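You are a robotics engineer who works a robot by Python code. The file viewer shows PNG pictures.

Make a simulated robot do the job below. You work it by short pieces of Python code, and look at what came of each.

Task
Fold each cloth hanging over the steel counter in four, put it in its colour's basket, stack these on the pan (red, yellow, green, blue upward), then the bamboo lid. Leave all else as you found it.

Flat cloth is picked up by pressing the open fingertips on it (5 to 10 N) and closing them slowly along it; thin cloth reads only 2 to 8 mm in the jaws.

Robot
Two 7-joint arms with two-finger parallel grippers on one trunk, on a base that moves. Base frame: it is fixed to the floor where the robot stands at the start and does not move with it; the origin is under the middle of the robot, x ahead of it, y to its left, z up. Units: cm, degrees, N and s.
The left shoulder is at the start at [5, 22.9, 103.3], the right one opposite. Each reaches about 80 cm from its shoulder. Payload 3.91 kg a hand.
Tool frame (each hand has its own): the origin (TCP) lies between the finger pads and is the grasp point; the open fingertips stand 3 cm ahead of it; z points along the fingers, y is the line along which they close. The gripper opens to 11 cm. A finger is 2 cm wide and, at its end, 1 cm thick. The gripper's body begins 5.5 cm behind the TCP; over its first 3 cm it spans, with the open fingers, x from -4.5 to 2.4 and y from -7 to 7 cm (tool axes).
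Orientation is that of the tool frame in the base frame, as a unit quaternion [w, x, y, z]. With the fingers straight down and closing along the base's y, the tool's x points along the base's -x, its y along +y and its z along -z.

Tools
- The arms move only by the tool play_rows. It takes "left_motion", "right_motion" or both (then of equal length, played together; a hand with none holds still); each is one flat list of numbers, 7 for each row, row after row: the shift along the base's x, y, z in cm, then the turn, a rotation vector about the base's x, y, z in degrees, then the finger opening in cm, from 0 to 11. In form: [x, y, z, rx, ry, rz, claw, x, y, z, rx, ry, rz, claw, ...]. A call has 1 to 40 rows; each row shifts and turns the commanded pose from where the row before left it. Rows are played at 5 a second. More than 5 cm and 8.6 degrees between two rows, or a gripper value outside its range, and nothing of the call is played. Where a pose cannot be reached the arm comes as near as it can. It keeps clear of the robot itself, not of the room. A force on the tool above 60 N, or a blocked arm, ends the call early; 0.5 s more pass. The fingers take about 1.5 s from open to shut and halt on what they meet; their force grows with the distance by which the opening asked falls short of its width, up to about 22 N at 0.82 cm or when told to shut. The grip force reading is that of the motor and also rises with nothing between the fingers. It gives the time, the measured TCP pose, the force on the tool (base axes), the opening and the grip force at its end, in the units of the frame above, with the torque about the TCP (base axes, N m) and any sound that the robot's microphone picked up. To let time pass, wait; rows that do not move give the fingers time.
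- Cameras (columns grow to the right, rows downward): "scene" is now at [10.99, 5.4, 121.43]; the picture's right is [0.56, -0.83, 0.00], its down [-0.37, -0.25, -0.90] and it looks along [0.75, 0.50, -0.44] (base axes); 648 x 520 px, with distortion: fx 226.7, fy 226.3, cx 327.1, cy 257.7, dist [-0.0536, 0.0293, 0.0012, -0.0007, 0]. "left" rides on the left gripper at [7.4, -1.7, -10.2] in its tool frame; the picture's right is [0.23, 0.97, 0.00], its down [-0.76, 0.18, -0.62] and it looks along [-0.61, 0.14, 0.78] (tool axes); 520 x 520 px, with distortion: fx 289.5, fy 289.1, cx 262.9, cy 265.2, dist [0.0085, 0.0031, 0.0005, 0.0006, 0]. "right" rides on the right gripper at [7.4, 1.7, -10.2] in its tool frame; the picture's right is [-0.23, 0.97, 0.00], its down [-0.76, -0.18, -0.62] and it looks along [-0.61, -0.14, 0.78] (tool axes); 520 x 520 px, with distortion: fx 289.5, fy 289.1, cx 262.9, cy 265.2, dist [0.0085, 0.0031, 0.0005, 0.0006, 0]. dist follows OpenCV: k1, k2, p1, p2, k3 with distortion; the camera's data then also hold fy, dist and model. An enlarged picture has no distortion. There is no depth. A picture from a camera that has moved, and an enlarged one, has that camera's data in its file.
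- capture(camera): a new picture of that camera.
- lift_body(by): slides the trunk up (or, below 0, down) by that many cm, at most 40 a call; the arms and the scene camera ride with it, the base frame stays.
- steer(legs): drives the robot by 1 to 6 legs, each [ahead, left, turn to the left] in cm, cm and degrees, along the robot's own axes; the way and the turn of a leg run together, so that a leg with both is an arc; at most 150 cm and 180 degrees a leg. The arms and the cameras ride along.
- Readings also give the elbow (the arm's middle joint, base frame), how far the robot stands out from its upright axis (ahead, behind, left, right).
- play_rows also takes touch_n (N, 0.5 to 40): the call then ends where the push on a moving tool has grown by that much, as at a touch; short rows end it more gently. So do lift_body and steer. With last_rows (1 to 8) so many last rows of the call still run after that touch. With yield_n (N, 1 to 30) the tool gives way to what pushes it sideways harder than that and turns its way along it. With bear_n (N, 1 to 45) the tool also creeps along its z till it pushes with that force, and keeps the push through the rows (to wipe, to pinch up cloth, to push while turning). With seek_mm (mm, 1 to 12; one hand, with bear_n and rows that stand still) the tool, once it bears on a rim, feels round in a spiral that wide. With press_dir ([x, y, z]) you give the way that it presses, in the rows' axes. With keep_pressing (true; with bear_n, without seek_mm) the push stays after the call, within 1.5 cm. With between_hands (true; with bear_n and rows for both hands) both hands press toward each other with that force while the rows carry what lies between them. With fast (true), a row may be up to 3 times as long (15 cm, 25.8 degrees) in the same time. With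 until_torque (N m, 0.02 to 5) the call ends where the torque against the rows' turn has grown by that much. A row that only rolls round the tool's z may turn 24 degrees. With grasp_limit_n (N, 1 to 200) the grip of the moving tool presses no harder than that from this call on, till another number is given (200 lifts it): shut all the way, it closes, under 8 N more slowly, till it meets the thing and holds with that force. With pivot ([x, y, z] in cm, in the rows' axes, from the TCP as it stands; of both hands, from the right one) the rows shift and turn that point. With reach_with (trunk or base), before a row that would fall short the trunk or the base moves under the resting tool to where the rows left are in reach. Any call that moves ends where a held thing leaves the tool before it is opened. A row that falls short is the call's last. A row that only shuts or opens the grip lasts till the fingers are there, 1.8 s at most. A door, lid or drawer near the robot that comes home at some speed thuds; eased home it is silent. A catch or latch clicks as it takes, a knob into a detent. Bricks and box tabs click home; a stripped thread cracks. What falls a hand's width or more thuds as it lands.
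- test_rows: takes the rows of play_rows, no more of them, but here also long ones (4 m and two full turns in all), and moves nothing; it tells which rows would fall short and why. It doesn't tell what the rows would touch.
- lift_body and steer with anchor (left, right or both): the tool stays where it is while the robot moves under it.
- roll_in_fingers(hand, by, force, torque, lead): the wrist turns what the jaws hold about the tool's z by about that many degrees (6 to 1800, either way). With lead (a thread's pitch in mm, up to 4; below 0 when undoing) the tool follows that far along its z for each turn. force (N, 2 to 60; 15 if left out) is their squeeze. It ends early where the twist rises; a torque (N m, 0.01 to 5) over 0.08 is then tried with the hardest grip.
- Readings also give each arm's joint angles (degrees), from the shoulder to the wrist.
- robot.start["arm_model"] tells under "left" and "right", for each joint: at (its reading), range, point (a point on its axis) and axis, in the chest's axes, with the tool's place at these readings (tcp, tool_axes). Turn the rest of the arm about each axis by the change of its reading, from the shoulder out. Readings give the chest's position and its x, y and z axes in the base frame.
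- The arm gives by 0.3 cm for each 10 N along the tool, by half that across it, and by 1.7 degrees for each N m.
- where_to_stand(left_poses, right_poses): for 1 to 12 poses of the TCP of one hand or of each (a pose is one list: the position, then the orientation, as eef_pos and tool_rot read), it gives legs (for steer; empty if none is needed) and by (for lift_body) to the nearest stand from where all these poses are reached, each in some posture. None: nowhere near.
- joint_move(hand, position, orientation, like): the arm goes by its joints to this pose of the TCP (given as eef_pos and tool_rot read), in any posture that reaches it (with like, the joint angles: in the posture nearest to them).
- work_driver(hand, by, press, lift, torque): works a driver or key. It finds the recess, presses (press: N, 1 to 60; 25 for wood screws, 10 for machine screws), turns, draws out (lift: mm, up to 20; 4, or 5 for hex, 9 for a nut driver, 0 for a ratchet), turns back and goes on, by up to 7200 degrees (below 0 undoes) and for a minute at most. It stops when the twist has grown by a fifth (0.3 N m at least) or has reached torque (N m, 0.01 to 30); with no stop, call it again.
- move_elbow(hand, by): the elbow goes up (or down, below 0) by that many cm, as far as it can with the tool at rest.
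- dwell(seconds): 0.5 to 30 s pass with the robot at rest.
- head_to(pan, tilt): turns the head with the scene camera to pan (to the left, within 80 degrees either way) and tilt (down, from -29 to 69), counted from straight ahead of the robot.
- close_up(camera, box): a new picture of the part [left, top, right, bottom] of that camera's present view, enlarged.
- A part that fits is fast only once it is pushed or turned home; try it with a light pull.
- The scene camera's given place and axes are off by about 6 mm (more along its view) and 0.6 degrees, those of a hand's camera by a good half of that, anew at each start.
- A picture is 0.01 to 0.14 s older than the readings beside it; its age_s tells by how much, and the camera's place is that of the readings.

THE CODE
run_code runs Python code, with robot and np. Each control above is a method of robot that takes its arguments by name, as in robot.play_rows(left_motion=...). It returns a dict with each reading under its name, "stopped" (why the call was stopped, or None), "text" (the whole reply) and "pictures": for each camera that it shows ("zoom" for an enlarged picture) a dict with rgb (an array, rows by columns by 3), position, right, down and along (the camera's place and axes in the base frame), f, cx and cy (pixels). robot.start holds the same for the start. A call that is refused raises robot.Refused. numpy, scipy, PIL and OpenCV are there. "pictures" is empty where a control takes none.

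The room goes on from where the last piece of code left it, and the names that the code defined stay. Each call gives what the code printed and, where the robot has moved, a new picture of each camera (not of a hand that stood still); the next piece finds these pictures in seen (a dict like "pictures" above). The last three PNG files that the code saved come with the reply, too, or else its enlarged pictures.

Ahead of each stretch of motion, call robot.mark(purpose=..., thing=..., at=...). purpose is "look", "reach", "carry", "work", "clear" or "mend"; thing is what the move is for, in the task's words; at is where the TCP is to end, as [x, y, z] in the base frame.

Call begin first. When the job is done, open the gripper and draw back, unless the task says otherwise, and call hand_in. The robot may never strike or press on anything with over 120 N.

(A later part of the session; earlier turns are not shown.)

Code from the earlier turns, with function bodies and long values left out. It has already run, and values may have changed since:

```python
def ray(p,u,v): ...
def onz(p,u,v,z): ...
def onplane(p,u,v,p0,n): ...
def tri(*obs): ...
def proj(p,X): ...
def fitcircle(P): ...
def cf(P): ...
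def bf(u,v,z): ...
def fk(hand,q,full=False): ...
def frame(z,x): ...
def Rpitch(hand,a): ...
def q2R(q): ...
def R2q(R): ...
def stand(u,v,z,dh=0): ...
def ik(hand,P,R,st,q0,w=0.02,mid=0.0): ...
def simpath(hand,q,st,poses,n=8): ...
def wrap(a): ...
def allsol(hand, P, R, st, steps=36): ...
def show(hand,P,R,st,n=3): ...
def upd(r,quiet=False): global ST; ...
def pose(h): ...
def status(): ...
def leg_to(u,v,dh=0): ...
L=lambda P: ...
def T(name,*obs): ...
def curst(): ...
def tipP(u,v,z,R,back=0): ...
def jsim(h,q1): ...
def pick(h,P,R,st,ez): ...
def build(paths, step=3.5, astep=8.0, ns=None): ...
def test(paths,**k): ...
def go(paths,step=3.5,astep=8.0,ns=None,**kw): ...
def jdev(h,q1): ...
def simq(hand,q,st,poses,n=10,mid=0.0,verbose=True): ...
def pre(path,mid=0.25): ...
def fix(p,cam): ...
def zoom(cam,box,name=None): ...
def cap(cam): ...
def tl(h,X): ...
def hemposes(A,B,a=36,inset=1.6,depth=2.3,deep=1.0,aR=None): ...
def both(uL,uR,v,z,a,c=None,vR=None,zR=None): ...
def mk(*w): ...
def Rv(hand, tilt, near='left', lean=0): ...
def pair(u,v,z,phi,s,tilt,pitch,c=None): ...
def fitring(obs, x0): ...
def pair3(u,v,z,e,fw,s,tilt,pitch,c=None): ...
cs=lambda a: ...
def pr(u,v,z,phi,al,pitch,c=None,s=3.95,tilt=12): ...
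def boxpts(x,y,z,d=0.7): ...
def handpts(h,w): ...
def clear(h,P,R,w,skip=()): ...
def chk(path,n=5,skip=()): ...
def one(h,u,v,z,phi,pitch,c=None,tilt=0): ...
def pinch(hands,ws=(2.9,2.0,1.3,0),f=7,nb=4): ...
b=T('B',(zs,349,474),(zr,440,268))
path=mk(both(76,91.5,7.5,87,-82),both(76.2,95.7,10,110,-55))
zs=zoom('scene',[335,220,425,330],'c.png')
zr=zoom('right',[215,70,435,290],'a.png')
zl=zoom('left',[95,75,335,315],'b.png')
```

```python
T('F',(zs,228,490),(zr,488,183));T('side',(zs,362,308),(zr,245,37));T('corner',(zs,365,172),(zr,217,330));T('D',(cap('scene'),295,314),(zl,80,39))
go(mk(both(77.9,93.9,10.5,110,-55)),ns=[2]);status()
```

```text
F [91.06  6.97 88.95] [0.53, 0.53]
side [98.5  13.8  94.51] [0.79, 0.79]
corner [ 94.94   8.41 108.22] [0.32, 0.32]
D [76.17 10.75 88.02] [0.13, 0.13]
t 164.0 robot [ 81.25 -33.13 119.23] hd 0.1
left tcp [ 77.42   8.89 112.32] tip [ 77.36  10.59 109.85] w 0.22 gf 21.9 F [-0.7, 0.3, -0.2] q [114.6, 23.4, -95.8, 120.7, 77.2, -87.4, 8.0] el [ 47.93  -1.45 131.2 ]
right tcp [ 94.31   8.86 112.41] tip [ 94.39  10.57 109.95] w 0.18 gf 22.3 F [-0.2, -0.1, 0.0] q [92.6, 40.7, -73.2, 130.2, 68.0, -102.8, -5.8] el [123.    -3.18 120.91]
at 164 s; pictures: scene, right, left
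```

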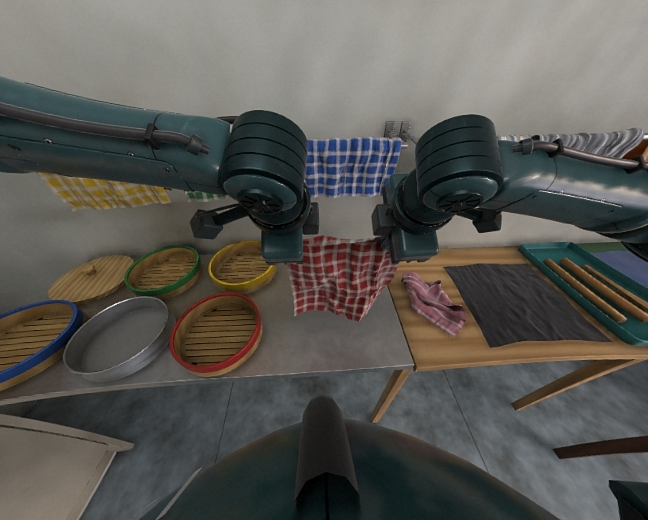

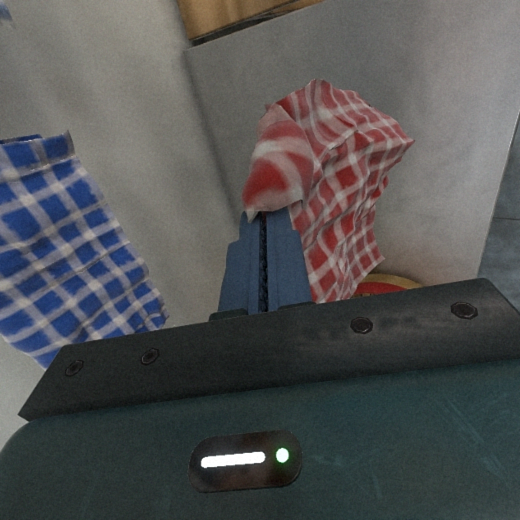

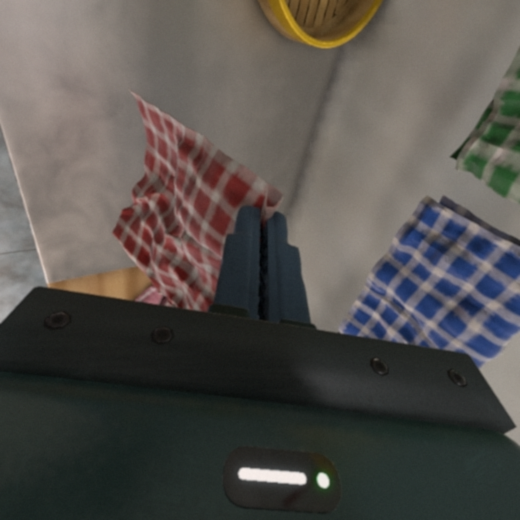

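```python
path=mk(both(75,91.8,26,104.5,-50),both(75,91.8,24.5,101,-50),both(75,91.8,15,91,-52),both(75,91.8,4.5,82.2,-55))
pre(path);chk(path);r=test(path)
if 'short' not in r['text']:
    go(path,step=[2.6,1.6,1.8,1.8]);status()
    zs=zoom('scene',[265,255,425,383],'c.png')
```

```text
left [ 104.   24. -104.   97.   62.  -70.   -9.] 0.0 elbow [ 47.65   0.24 125.91] min z 125.9
  left [ 100.   25. -105.  101.   56.  -71.   -4.] 0.0 elbow [ 47.23   0.5  123.78] min z 123.8
  left [  89.   26. -110.  116.   40.  -77.   13.] 0.0 elbow [ 46.56   0.56 118.04] min z 118.0
  left [  75.   23. -118.  124.   25.  -86.   26.] 0.0 elbow [ 47.91  -0.2  110.57] min z 110.6
  right [ 88.  32. -84. 101.  52. -81. -20.] 0.0 elbow [119.05  -0.55 118.5 ] min z 118.5
  right [ 85.  33. -87. 105.  48. -80. -15.] 0.0 elbow [119.65  -0.96 117.04] min z 117.0
  right [ 74.  37. -95. 121.  33. -83.  -0.] 0.0 elbow [121.33  -2.94 111.95] min z 112.0
  right [  60.   37. -105.  128.   16.  -88.   12.] 0.0 elbow [121.2   -5.45 105.95] min z 105.9
left [((19.6, 'yellow'), (21.7, 'red')), ((16.8, 'yellow'), (18.2, 'red')), ((8.7, 'red'), (10.2, 'red')), ((1.5, 'top'), (7.7, 'red'))]
right [((23.8, 'top'), (26.4, 'top')), ((20.3, 'top'), (22.9, 'top')), ((10.3, 'top'), (13.3, 'top')), ((1.5, 'top'), (9.2, 'top'))]
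15 rows: every row is in reach
t 170.6 robot [ 81.25 -33.13 119.31] hd 0.1
left tcp [74.99  2.72 84.6 ] tip [75.    4.44 82.15] w 0.22 gf 21.7 F [-0.1, -0.1, -0.2] q [78.4, 20.7, -122.1, 124.0, 26.4, -84.1, 30.7] el [ 49.04   0.7  112.3 ]
right tcp [91.75  2.72 84.57] tip [91.74  4.43 82.11] w 0.18 gf 21.8 F [-0.4, 0.2, -0.1] q [57.4, 37.2, -101.7, 128.3, 15.2, -87.9, 9.1] el [121.48  -6.23 104.99]
at 171 s; pictures: scene, right, left, c.png
```

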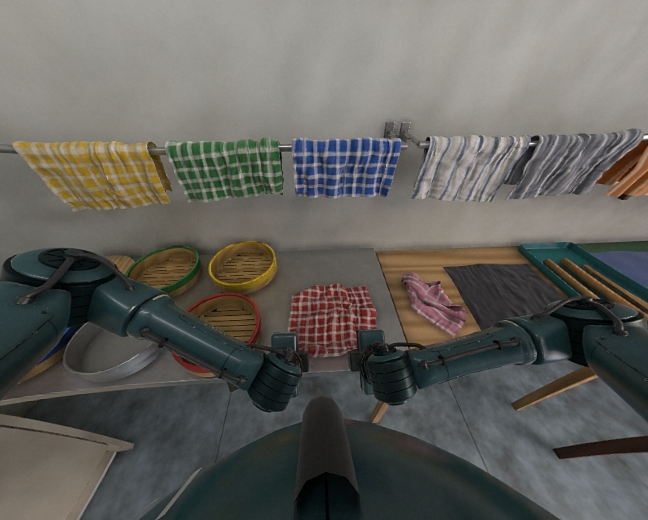

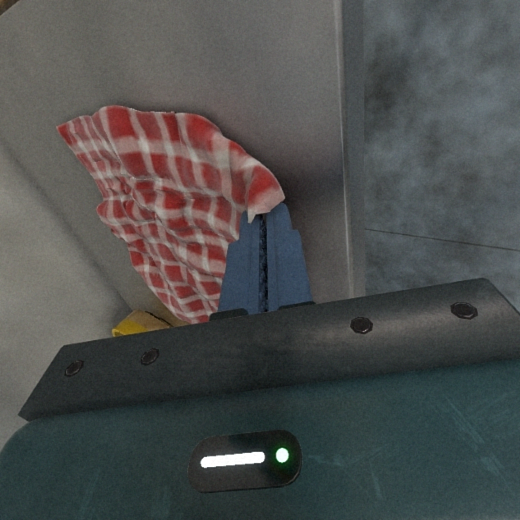

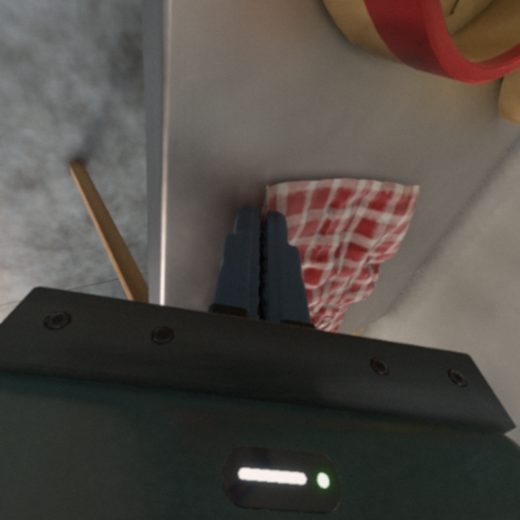

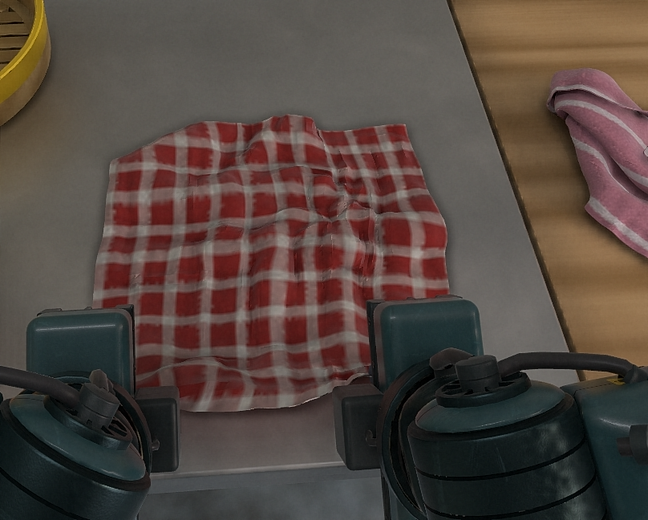

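```python
path={'right':[one('right',91.8,4.3,82.2,0,-55,2.2),one('right',93,2,84,0,-60,3),one('right',96.5,3.5,87,0,-80,4.0)]}
go(path,step=[1,1.3,2],ns=[2,0,0]);status()
zs=zoom('scene',[320,305,400,369],'c.png');zr=zoom('right',[160,130,370,340],'a.png')
```

```text
t 172.7 robot [ 81.25 -33.13 119.33] hd 0.1
left tcp [74.98  2.74 84.6 ] tip [74.98  4.47 82.15] w 0.22 gf 22.2 F [-0.2, -0.3, -0.3] q [78.4, 20.7, -122.1, 124.0, 26.4, -84.1, 30.7] el [ 49.06   0.71 112.42]
right tcp [96.54  3.   89.99] tip [96.53  3.52 87.04] w 4.0 gf 0.2 F [-0.1, 0.0, -0.4] q [68.4, 47.6, -89.4, 127.5, 59.2, -85.0, -8.9] el [125.83  -7.06 111.09]
at 173 s; pictures: scene, right, c.png, a.png
```

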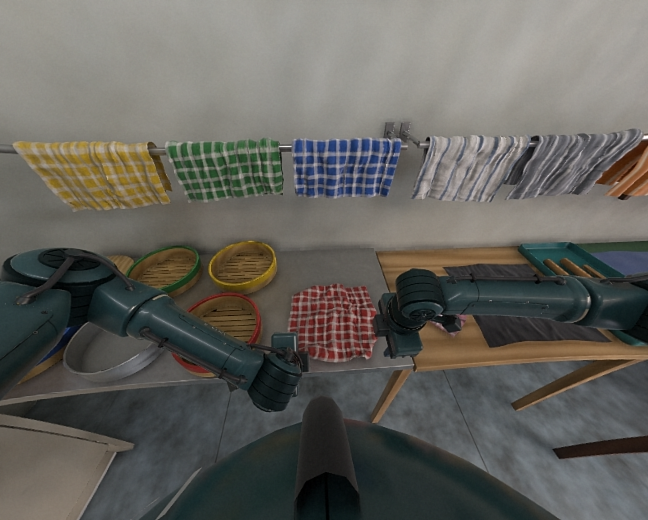

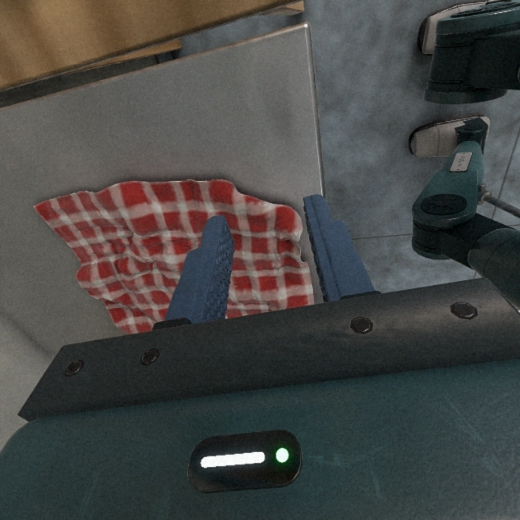

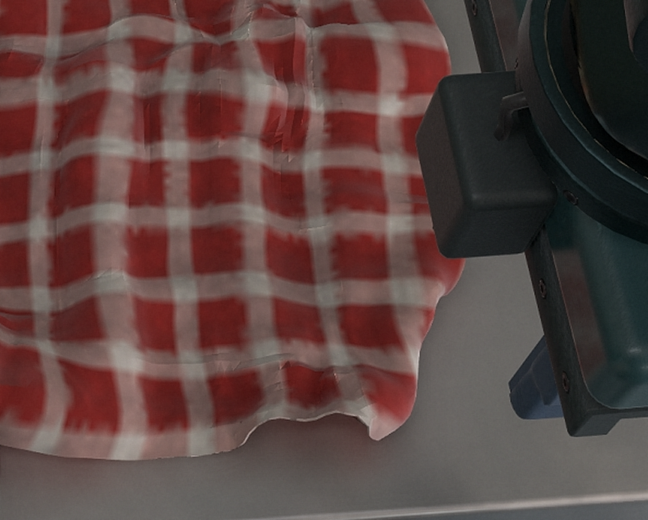

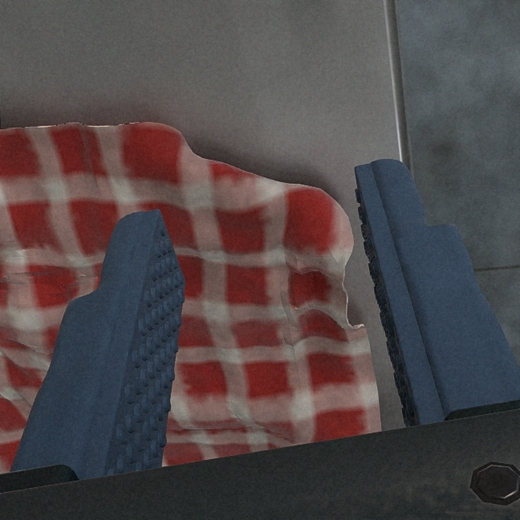

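```python
print([cf(onz(zs,u,v,80.4)) for u,v in[(30,450),(130,459),(220,453),(376,439),(415,380),(455,285)]])
T('hem kink',(zs,243,443),(zr,365,327));T('round',(zs,376,439),(zr,352,245))
print([cf(onz(zr,u,v,80.3)) for u,v in[(380,420),(150,123),(20,127),(320,187)]])
```

```text
[array([82.65,  2.36, 80.4 ]), array([85.63,  1.9 , 80.4 ]), array([88.34,  1.9 , 80.4 ]), array([93.1 ,  2.01, 80.4 ]), array([94.67,  3.73, 80.4 ]), array([96.62,  6.74, 80.4 ])]
hem kink [88.93  2.47 80.81] [0.47, 0.47]
round [92.75  2.17 81.51] [0.61, 0.61]
[array([83.55,  3.05, 80.3 ]), array([96.62,  8.28, 80.3 ]), array([97.13, 12.47, 80.3 ]), array([93.85,  3.62, 80.3 ])]
at 173 s; pictures: none, as the robot has not moved
```

```python
path={'right':[one('right',87.5,3.4,84,0,-86,3.6,5),one('right',87,3.4,80.9,0,-86,3.6,5)]}
pre(path);r=test(path)
if 'short' not in r['text']:
    go(path,step=[2.6,1.6])
    pinch(['right'],ws=(2.5,1.4,0),f=6,nb=4);status()
    path={'left':[one('left',76,3.5,89,0,-70)],'right':[one('right',87.3,2.8,89,0,-72,None,5)]}
    go(path,step=1.8);status()
    zs=zoom('scene',[290,295,410,391],'c.png')
```

```text
right [ 66.  32. -90. 116.  62. -82.  -6.] 0.0 elbow [119.01  -2.96 108.11] min z 108.1
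  right [ 63.  31. -93. 112.  59. -79.  -6.] 0.0 elbow [118.29  -3.13 106.86] min z 106.9
4 rows: every row is in reach
t 176.7 robot [ 81.25 -33.13 119.34] hd 0.1
left tcp [74.99  2.74 84.63] tip [74.99  4.47 82.18] w 0.22 gf 22.0 F [-0.2, 0.2, -0.1] q [78.4, 20.7, -122.1, 124.0, 26.4, -84.1, 30.7] el [ 49.06   0.71 112.42]
right tcp [87.07  3.29 83.33] tip [86.83  3.52 80.35] w 0.16 gf 20.9 F [-0.1, 0.0, 4.4] q [61.0, 30.0, -91.0, 111.2, 57.0, -79.9, -6.5] el [117.94  -3.52 105.81]
t 178.2 robot [ 81.25 -33.13 119.45] hd 0.1
left tcp [76.1   2.45 91.87] tip [76.1   3.48 89.05] w 0.22 gf 22.2 F [-0.5, -0.1, -0.3] q [88.4, 23.8, -109.2, 125.9, 57.1, -80.5, 18.1] el [ 47.67   0.95 118.  ]
right tcp [87.69  1.82 91.58] tip [87.43  2.72 88.73] w 0.16 gf 21.8 F [-0.1, 0.0, -0.3] q [66.6, 32.9, -88.8, 128.9, 49.5, -89.7, 4.3] el [119.4   -2.92 108.69]
at 178 s; pictures: scene, right, left, c.png
```

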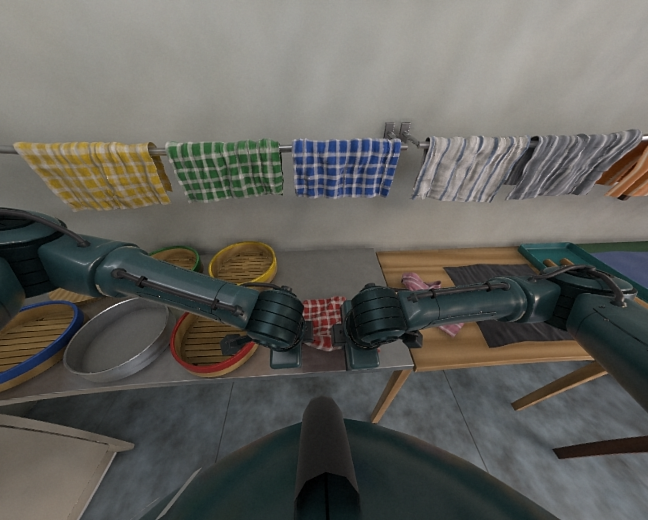

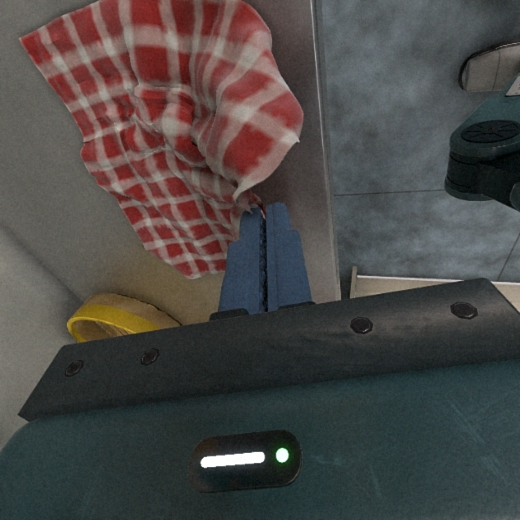

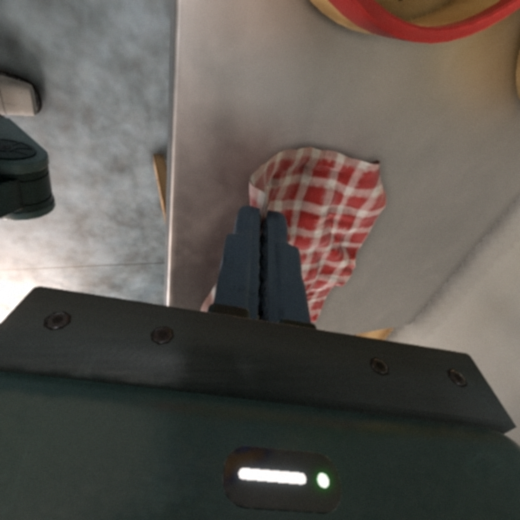

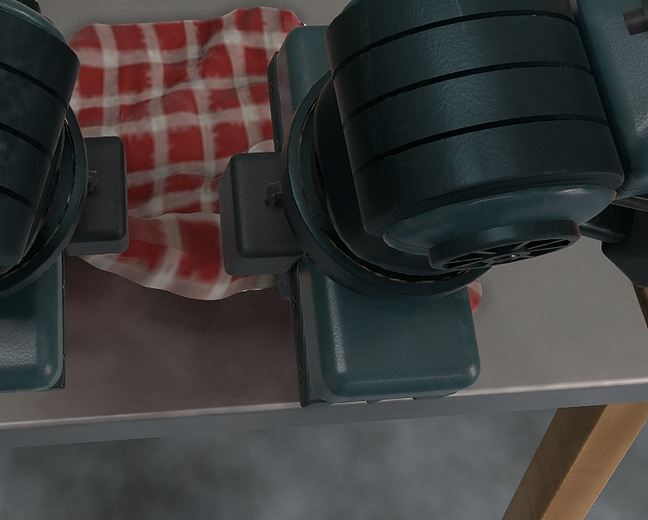

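```python
zr=zoom('right',[130,0,350,220],'a.png');zs=zoom('scene',[355,325,405,365],'c.png')
```

```text
at 178 s; pictures: a.png, c.png
```

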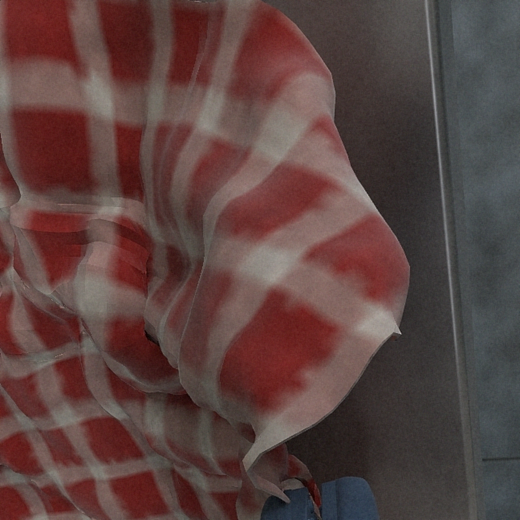

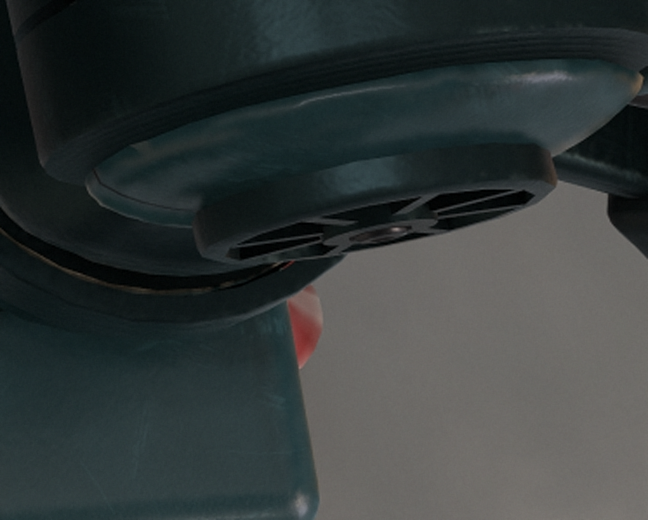

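```python
def two(u,v,z,p,c=None,d=11.3): return (one('left',u-d,v+0.7,z+0.2,0,p),one('right',u,v,z,0,p,c,5))
path=mk(two(91,1.5,87,-60),two(89,2.5,84.5,-55),two(84,5.5,82.8,-55))
pre(path);chk(path);r=test(path)
if 'short' not in r['text']:
    go(path,step=[1.8,1.2,1.2]);status()
    zr=zoom('right',[130,20,390,280],'a.png')
```

```text
left [  84.   13. -113.  125.   43.  -88.   31.] 0.0 elbow [ 53.24   2.27 115.26] min z 115.3
  left [  81.   15. -119.  125.   32.  -88.   33.] 0.0 elbow [ 51.98   1.74 113.58] min z 113.6
  left [  81.   26. -122.  125.   27.  -80.   27.] 0.0 elbow [ 46.2   -0.11 113.75] min z 113.6
  right [ 63.  40. -99. 138.  26. -89.  10.] 0.0 elbow [122.7   -5.72 107.79] min z 107.8
  right [  59.   35. -102.  133.   16.  -89.   12.] 0.0 elbow [120.47  -5.35 105.43] min z 105.4
  right [  58.   25. -100.  121.   18.  -88.   10.] 0.0 elbow [115.62  -3.5  103.86] min z 103.9
left [((6.6, 'top'), (14.5, 'red')), ((4.0, 'top'), (11.3, 'red')), ((2.3, 'top'), (6.8, 'red'))]
right [((6.3, 'top'), (15.7, 'top')), ((3.8, 'top'), (12.6, 'top')), ((2.1, 'top'), (9.0, 'top'))]
5 rows: every row is in reach
t 181.0 robot [ 81.25 -33.13 119.38] hd 0.1
left tcp [72.64  4.5  85.44] tip [72.64  6.21 82.97] w 0.22 gf 22.1 F [-0.6, -0.2, -0.1] q [83.7, 24.7, -124.9, 124.9, 28.0, -78.5, 29.9] el [ 46.96   0.43 115.11]
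right tcp [84.19  3.89 85.24] tip [83.91  5.59 82.79] w 0.16 gf 20.9 F [-0.3, 0.1, -0.1] q [58.6, 25.2, -99.8, 121.0, 18.4, -87.1, 10.5] el [115.69  -3.41 104.11]
at 181 s; pictures: scene, right, left, a.png
```

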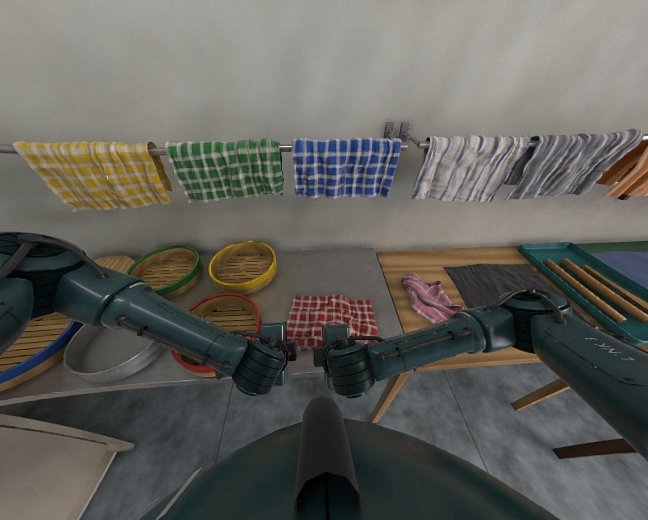

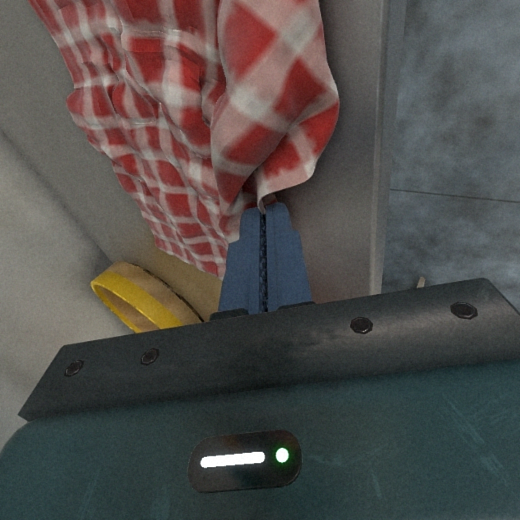

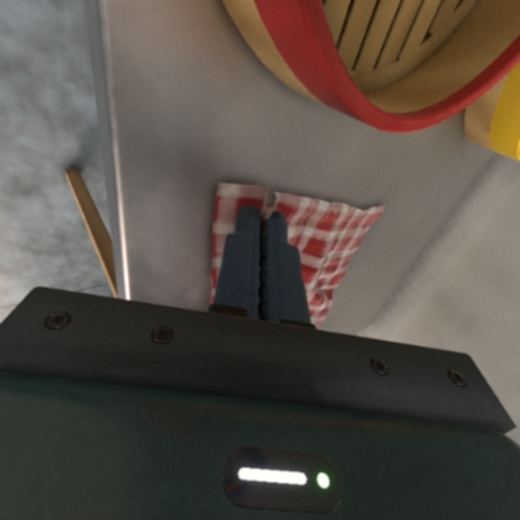

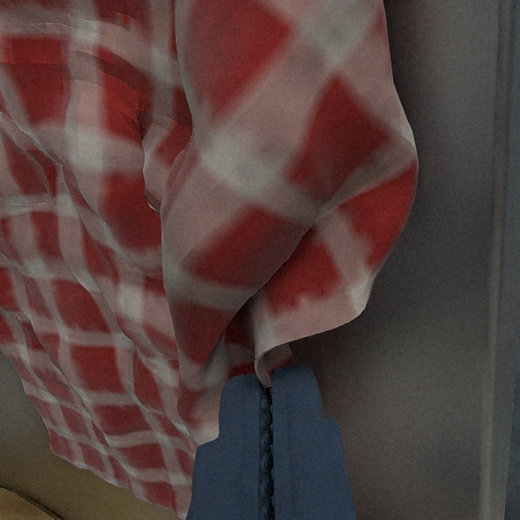

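```python
zs=zoom('scene',[275,275,395,371],'c.png');zl=zoom('left',[200,150,400,350],'a.png')
```

```text
at 181 s; pictures: c.png, a.png
```

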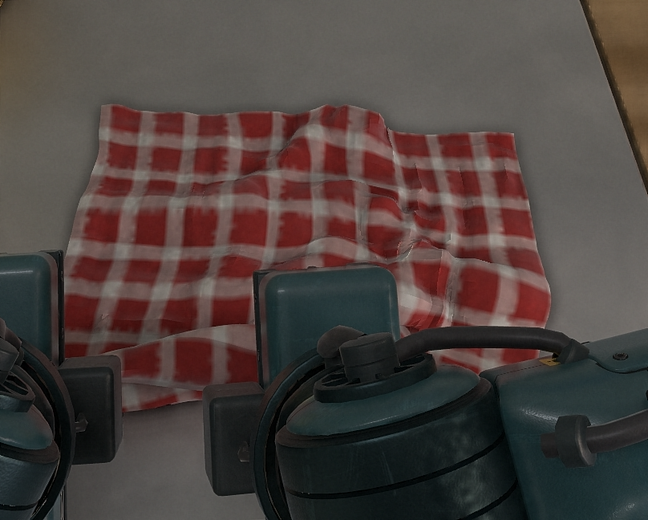

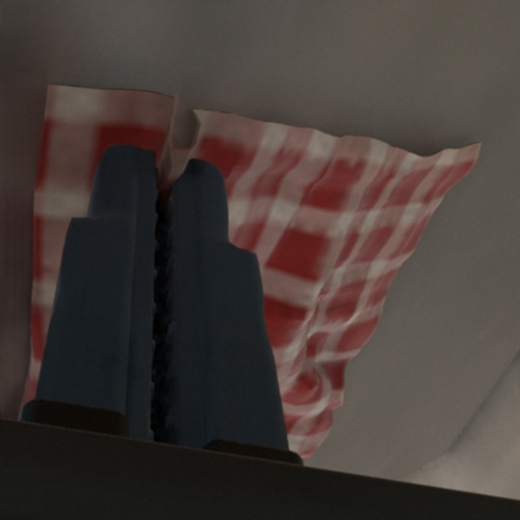

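```python
D=cf(onz(zs,102,105,80.4));C=cf(onz(zs,515,133,80.4));print(D,C,cf(onz(zs,150,112,80.4)),cf(onz(zs,480,133,80.4)),cf(onz(zs,97,160,80.4)),cf(onz(zs,523,180,80.4)));T('D',(zs,102,105),(zl,481,143))
path={'left':[(None,None,2.2),one('left',72.6,3.5,85.5,0,-60,3),one('left',74.5,12,87,0,-78,3.6),one('left',D[0]+1.5,D[1]-1.0,84,-3,-93,3.6)],
      'right':[(None,None,2.2),one('right',84,3,85.5,0,-60,3,5),one('right',90,12,88,0,-78,3.6),one('right',C[0]-1.5,C[1]-0.7,84,0,-93,3.6)]}
pre(path);chk(path);r=test(path)
if 'short' not in r['text']:
    go(path,step=[1,1.5,3,3],ns=[2,0,0,0]);status()
    zl=zoom('left',[160,110,370,320],'a.png');zr=zoom('right',[160,110,370,320],'b.png')
```

```text
[74.59 23.23 80.4 ] [97.82 19.73 80.4 ] [77.35 22.55 80.4 ] [95.86 19.86 80.4 ] [74.49 19.4  80.4 ] [97.59 16.58 80.4 ]
D [74.55 23.39 80.24] [0.03, 0.03]
  left [  81.   26. -122.  125.   27.  -80.   27.] 0.0 elbow [ 46.15  -0.15 113.85] min z 113.8
  left [  82.   29. -117.  131.   35.  -83.   24.] 0.0 elbow [ 45.09  -0.53 114.46] min z 113.9
  left [  85.   26. -105.  105.   69.  -73.   -7.] 0.0 elbow [ 46.42   0.37 116.62] min z 114.9
  left [ 79.   8. -98.  55.  89. -78. -46.] 0.0 elbow [ 56.04   2.25 113.24] min z 113.2
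  right [ 58.  25. -99. 121.  18. -87.  10.] 0.0 elbow [115.7   -3.53 103.85] min z 103.9
  right [ 60.  25. -96. 127.  27. -93.  10.] 0.0 elbow [115.58  -2.98 104.67] min z 103.9
  right [ 70.  31. -85. 107.  61. -87. -14.] 0.0 elbow [118.58  -1.91 110.13] min z 105.3
  right [ 71.  28. -84.  76.  76. -85. -42.] 0.0 elbow [117.1   -1.14 110.16] min z 110.2
left [((1.8, 'top'), (6.8, 'red')), ((2.3, 'top'), (7.6, 'red')), ((4.6, 'top'), (9.8, 'red')), ((3.9, 'top'), (8.8, 'yellow'))]
right [((1.5, 'top'), (9.0, 'top')), ((2.0, 'top'), (9.6, 'top')), ((4.8, 'top'), (12.7, 'top')), ((3.9, 'top'), (12.1, 'top'))]
11 rows: every row is in reach
t 184.8 robot [ 81.25 -33.13 119.41] hd 0.1
left tcp [76.19 22.39 86.99] tip [76.19 22.23 83.99] w 3.62 gf 0.0 F [-0.4, -0.2, 0.3] q [82.6, 7.2, -105.4, 54.4, 95.8, -74.5, -46.2] el [ 56.4    2.58 114.89]
right tcp [96.36 19.13 87.05] tip [96.36 19.   84.05] w 3.62 gf 0.0 F [-0.2, 0.2, -0.2] q [68.8, 28.3, -81.0, 76.6, 74.0, -86.2, -42.5] el [117.19  -1.36 109.51]
at 185 s; pictures: scene, right, left, a.png, b.png
```

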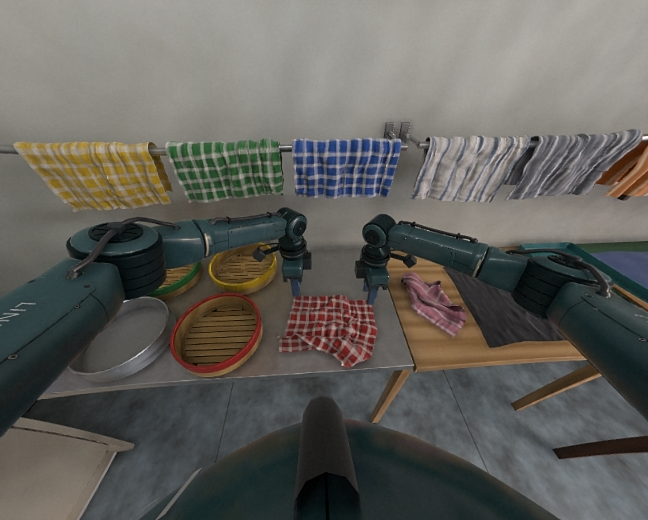

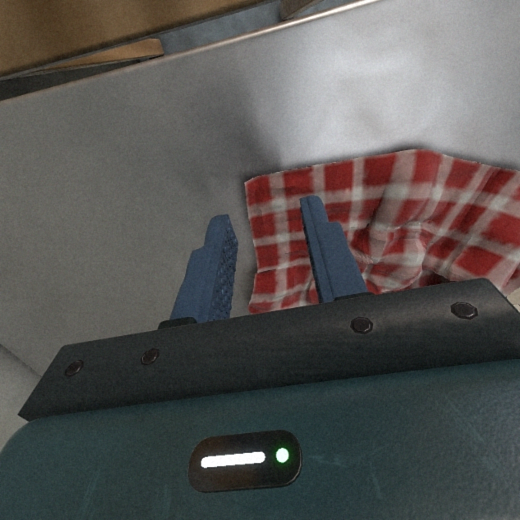

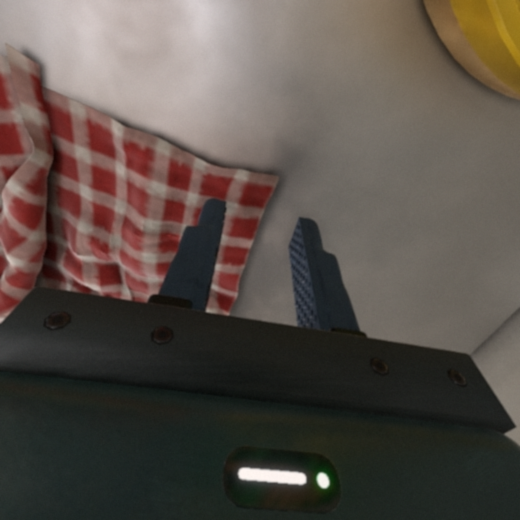

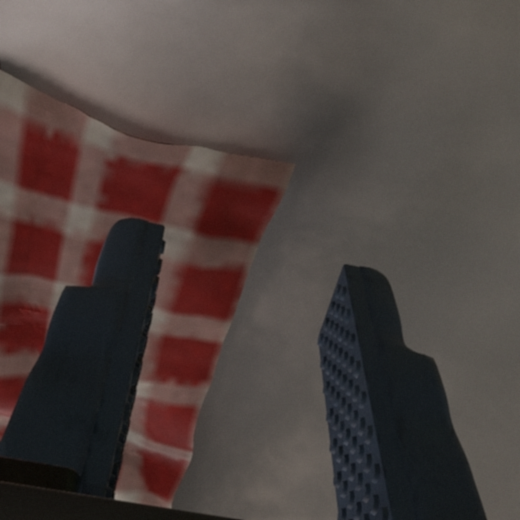

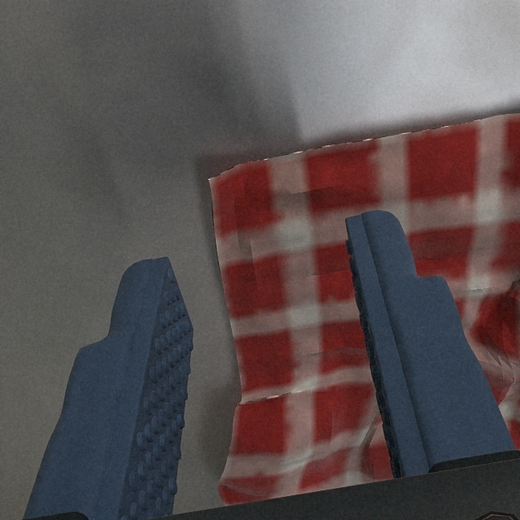

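```python
D=cf(onz(zl,293,165,80.4));D2=cf(onz(zl,245,270,80.4));C=cf(onz(zr,210,179,80.5));C2=cf(onz(zr,222,270,80.5));print(D,D2,C,C2)
path={'left':[one('left',D[0]+1.5,(D[1]+D2[1])/2-0.9,80.9,-8,-93,3.6)],'right':[one('right',C[0]-1.5,(C[1]+C2[1])/2-0.9,81.0,0,-93,3.6)]}
go(path,step=1.6)
pinch(['left','right'],ws=(2.5,1.4,0),f=6,nb=4);status()
zl=zoom('left',[160,110,370,320],'a.png');zr=zoom('right',[160,110,370,320],'b.png')
```

```text
[74.77 22.96 80.4 ] [77.73 22.33 80.4 ] [97.37 20.06 80.5 ] [94.9 20.4 80.5]
t 192.6 robot [ 81.25 -33.13 119.35] hd 0.1
left tcp [76.26 21.81 83.02] tip [76.23 21.67 80.02] w 0.18 gf 22.1 F [-0.7, -0.3, 6.0] q [79.2, 5.4, -108.2, 51.5, 95.3, -70.6, -51.9] el [ 57.34   2.3  112.89]
right tcp [95.82 19.42 83.42] tip [95.83 19.25 80.42] w 0.18 gf 8.2 F [-0.6, -0.3, 5.7] q [66.9, 25.3, -83.5, 70.6, 73.7, -82.2, -43.9] el [115.65  -1.19 108.22]
at 193 s; pictures: scene, right, left, a.png, b.png
```

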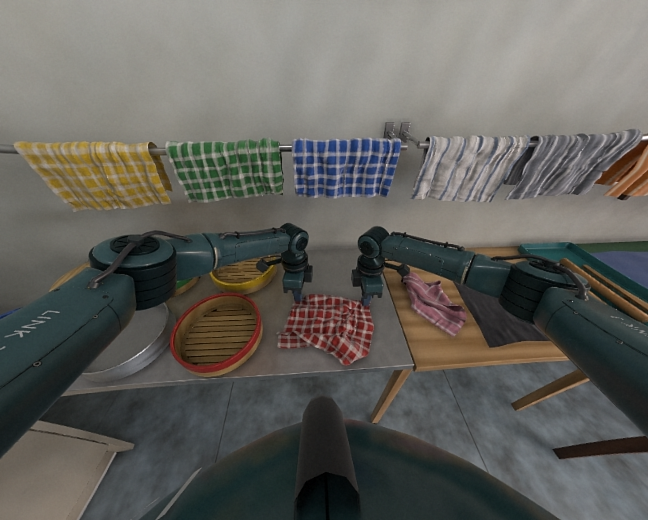

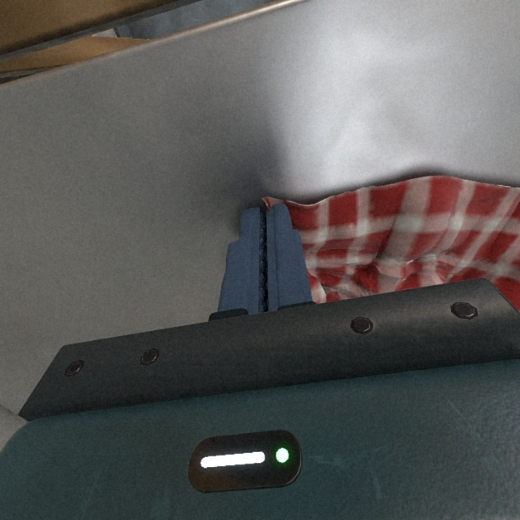

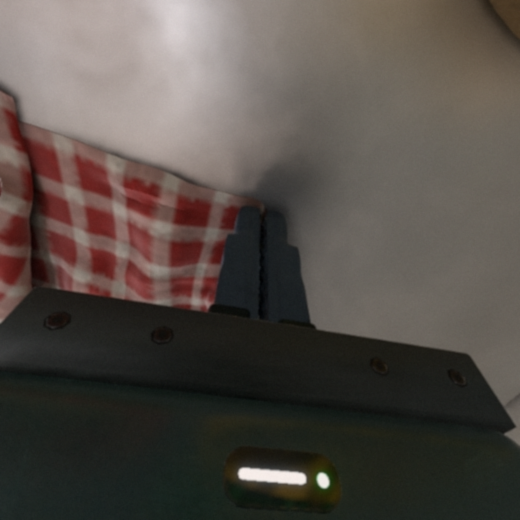

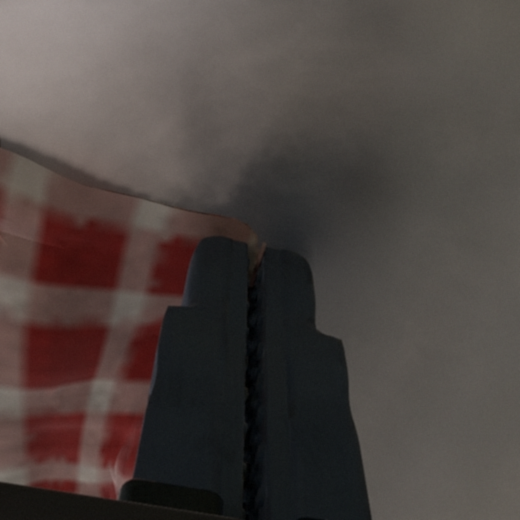

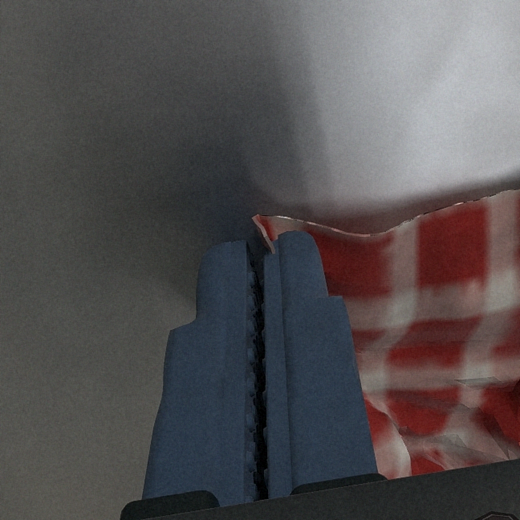

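```python
path=mk(both(76.2,96,18,88,-82,vR=17),both(76,96.2,10,111,-55))
pre(path);r=test(path)
go(path,step=[2,2.8]);status()
zs=zoom('scene',[255,205,425,341],'c.png')
```

```text
left [  90.   18. -107.   85.   83.  -70.  -21.] 0.0 elbow [ 50.6    1.86 118.6 ] min z 113.6
  left [116.  27. -96. 123.  78. -86.   7.] 0.0 elbow [ 46.08  -2.62 131.91] min z 120.0
  right [ 72.  36. -83.  96.  68. -84. -30.] 0.0 elbow [120.86  -2.9  111.48] min z 108.6
  right [  95.   46.  -73.  132.   71. -100.   -8.] 0.0 elbow [125.28  -5.2  121.81] min z 112.4
10 rows: every row is in reach
t 195.9 robot [ 81.25 -33.13 119.32] hd 0.1
left tcp [ 75.93   8.28 113.23] tip [ 75.93   9.99 110.77] w 0.19 gf 21.7 F [-0.1, -0.4, -0.2] q [120.6, 26.7, -99.8, 123.7, 80.3, -82.3, 7.7] el [ 46.27  -3.34 133.59]
right tcp [ 96.23   8.28 113.18] tip [ 96.23  10.   110.72] w 0.18 gf 7.8 F [-0.4, 0.1, -0.1] q [90.1, 45.2, -68.4, 132.6, 69.2, -102.9, -9.8] el [124.93  -4.63 120.11]
at 196 s; pictures: scene, right, left, c.png
```

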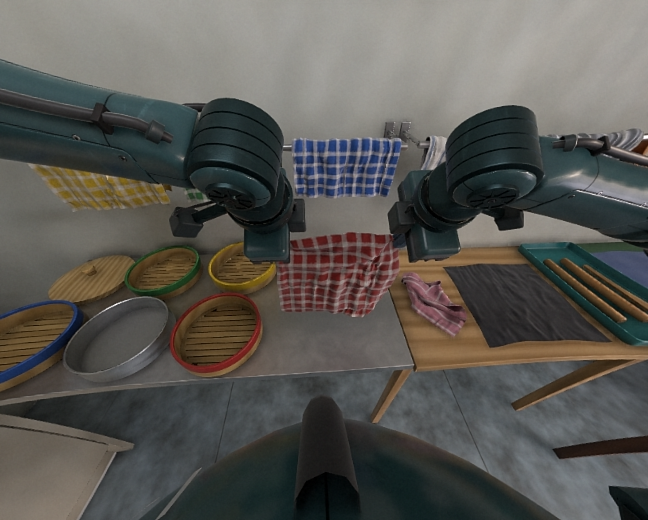

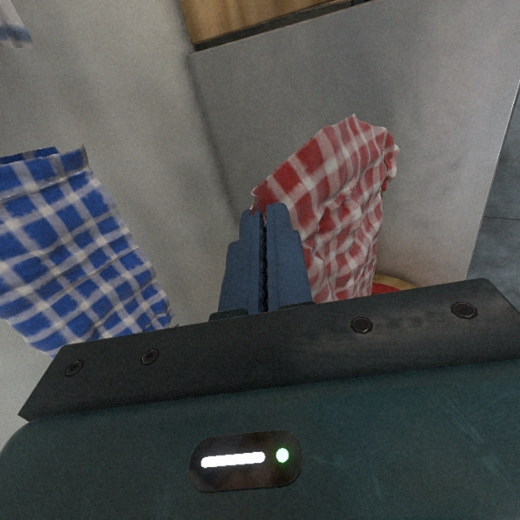

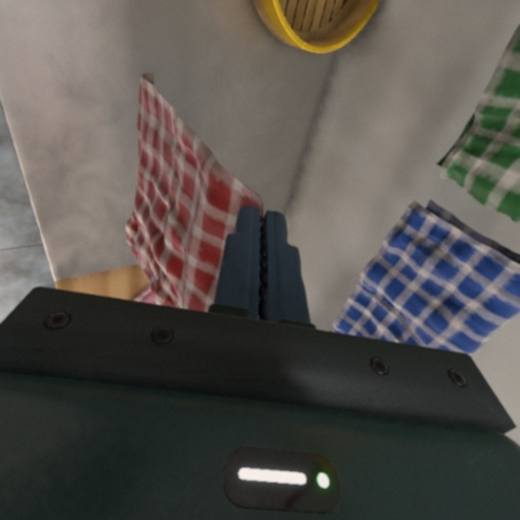

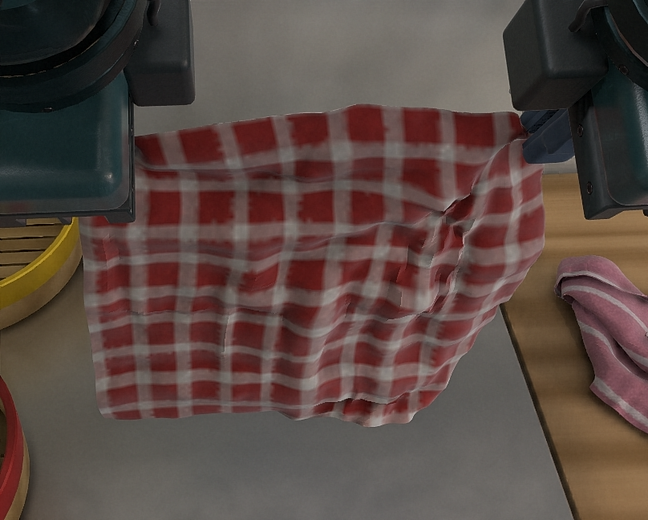

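```python
zs=zoom('scene',[330,270,400,326],'c.png');zr=zoom('right',[310,100,420,210],'a.png');zl=zoom('left',[100,180,220,300],'b.png')
```

```text
at 197 s; pictures: c.png, a.png, b.png
```

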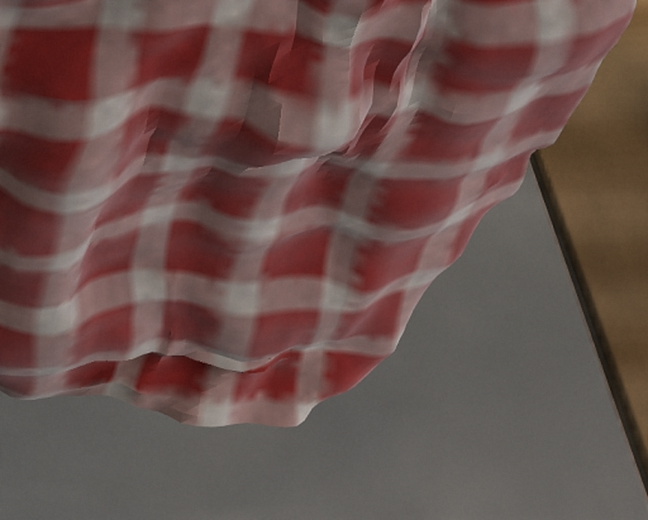

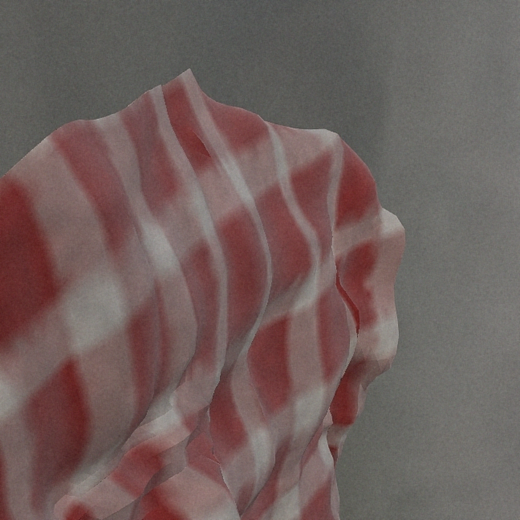

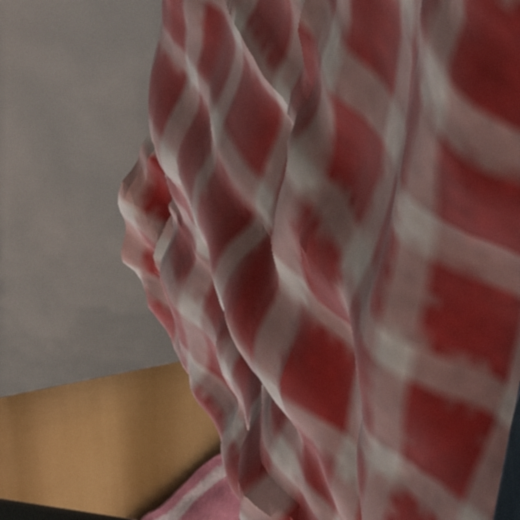

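```python
T('A',(cap('scene'),283,311),(cap('left'),143,75))
path=mk(both(76,96.3,22,106,-35),both(76,96.3,30,104.3,-30),both(76,96.3,27.5,102.3,-30),both(76,96.3,21.5,98.5,-35),both(76,96.3,5,82.3,-52))
pre(path);chk(path);r=test(path)
if 'short' not in r['text']:
    go(path,step=[2.8,2,1.5,1.6,1.9]);status()
    zs=zoom('scene',[265,255,425,383],'c.png')
```

```text
A [73.5  11.14 89.23] [0.02, 0.02]
  left [ 110.   23. -112.  114.   44.  -75.   14.] 0.0 elbow [ 47.91  -0.3  128.43] min z 128.4
  left [ 102.   20. -112.   98.   35.  -67.   10.] 0.0 elbow [ 49.27   1.09 124.89] min z 124.9
  left [  99.   22. -111.  103.   30.  -72.   12.] 0.0 elbow [ 48.49   1.13 122.95] min z 123.0
  left [  94.   24. -110.  113.   30.  -79.   15.] 0.0 elbow [ 47.64   1.02 120.77] min z 120.8
  left [  74.   20. -119.  123.   22.  -88.   28.] 0.0 elbow [ 49.25   0.18 110.23] min z 110.2
  right [ 82.  46. -82. 123.  33. -82. -11.] 0.0 elbow [124.96  -4.86 116.36] min z 116.4
  right [ 79.  40. -84. 106.  25. -70. -14.] 0.0 elbow [122.79  -3.29 114.95] min z 115.0
  right [ 76.  42. -85. 111.  21. -72. -11.] 0.0 elbow [123.6   -4.17 113.77] min z 113.8
  right [ 72.  45. -86. 121.  20. -78.  -7.] 0.0 elbow [124.91  -5.69 112.37] min z 112.4
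  right [ 52.  48. -98. 131.   8. -83.   5.] 0.0 elbow [125.76 -10.23 105.42] min z 105.4
left [((22.0, 'yellow'), (20.5, 'red')), ((19.0, 'yellow'), (18.8, 'red')), ((17.5, 'yellow'), (16.6, 'red')), ((16.0, 'yellow'), (13.6, 'red')), ((1.6, 'top'), (7.8, 'red'))]
right [((25.1, 'top'), (25.0, 'top')), ((23.3, 'top'), (22.3, 'top')), ((21.3, 'top'), (20.3, 'top')), ((17.6, 'top'), (17.5, 'top')), ((1.6, 'top'), (9.0, 'top'))]
17 rows: every row is in reach
t 203.5 robot [ 81.25 -33.13 119.47] hd 0.1
left tcp [76.    3.19 84.58] tip [75.99  5.03 82.21] w 0.19 gf 22.1 F [-0.3, -0.3, 0.0] q [82.2, 15.1, -126.9, 122.2, 26.8, -83.5, 36.8] el [ 51.82   1.78 114.19]
right tcp [96.25  3.06 84.5 ] tip [96.24  4.92 82.15] w 0.18 gf 9.1 F [-0.2, 0.1, -0.3] q [51.4, 47.5, -98.1, 131.1, 7.0, -82.7, 5.0] el [125.77 -10.5  105.19]
at 203 s; pictures: scene, right, left, c.png
```

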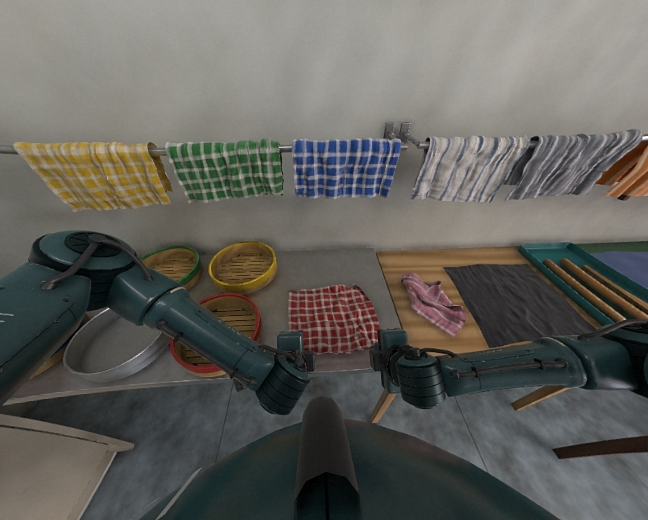

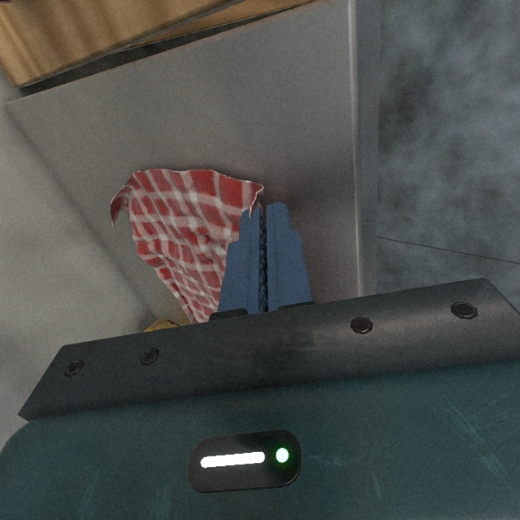

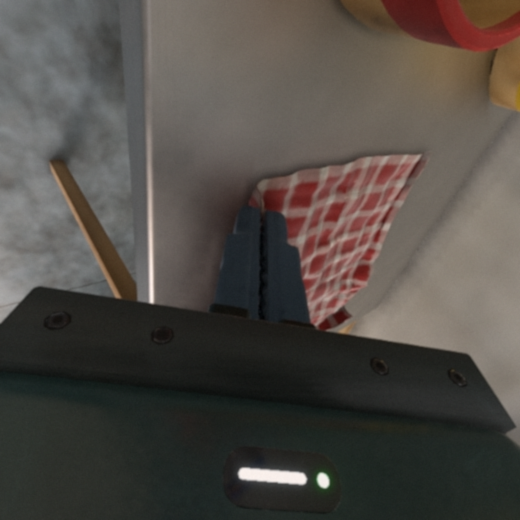

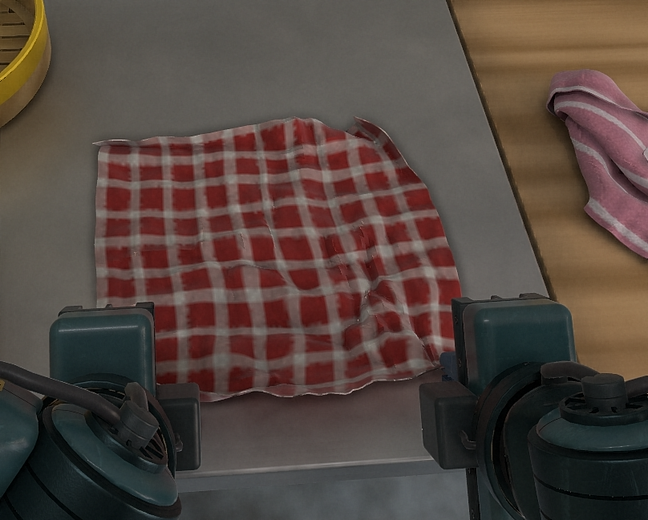

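```python
zs=zoom('scene',[335,275,385,315],'c.png');zr=zoom('right',[90,150,190,250],'a.png');zl=zoom('left',[290,250,390,350],'b.png')
```

```text
at 203 s; pictures: c.png, a.png, b.png
```

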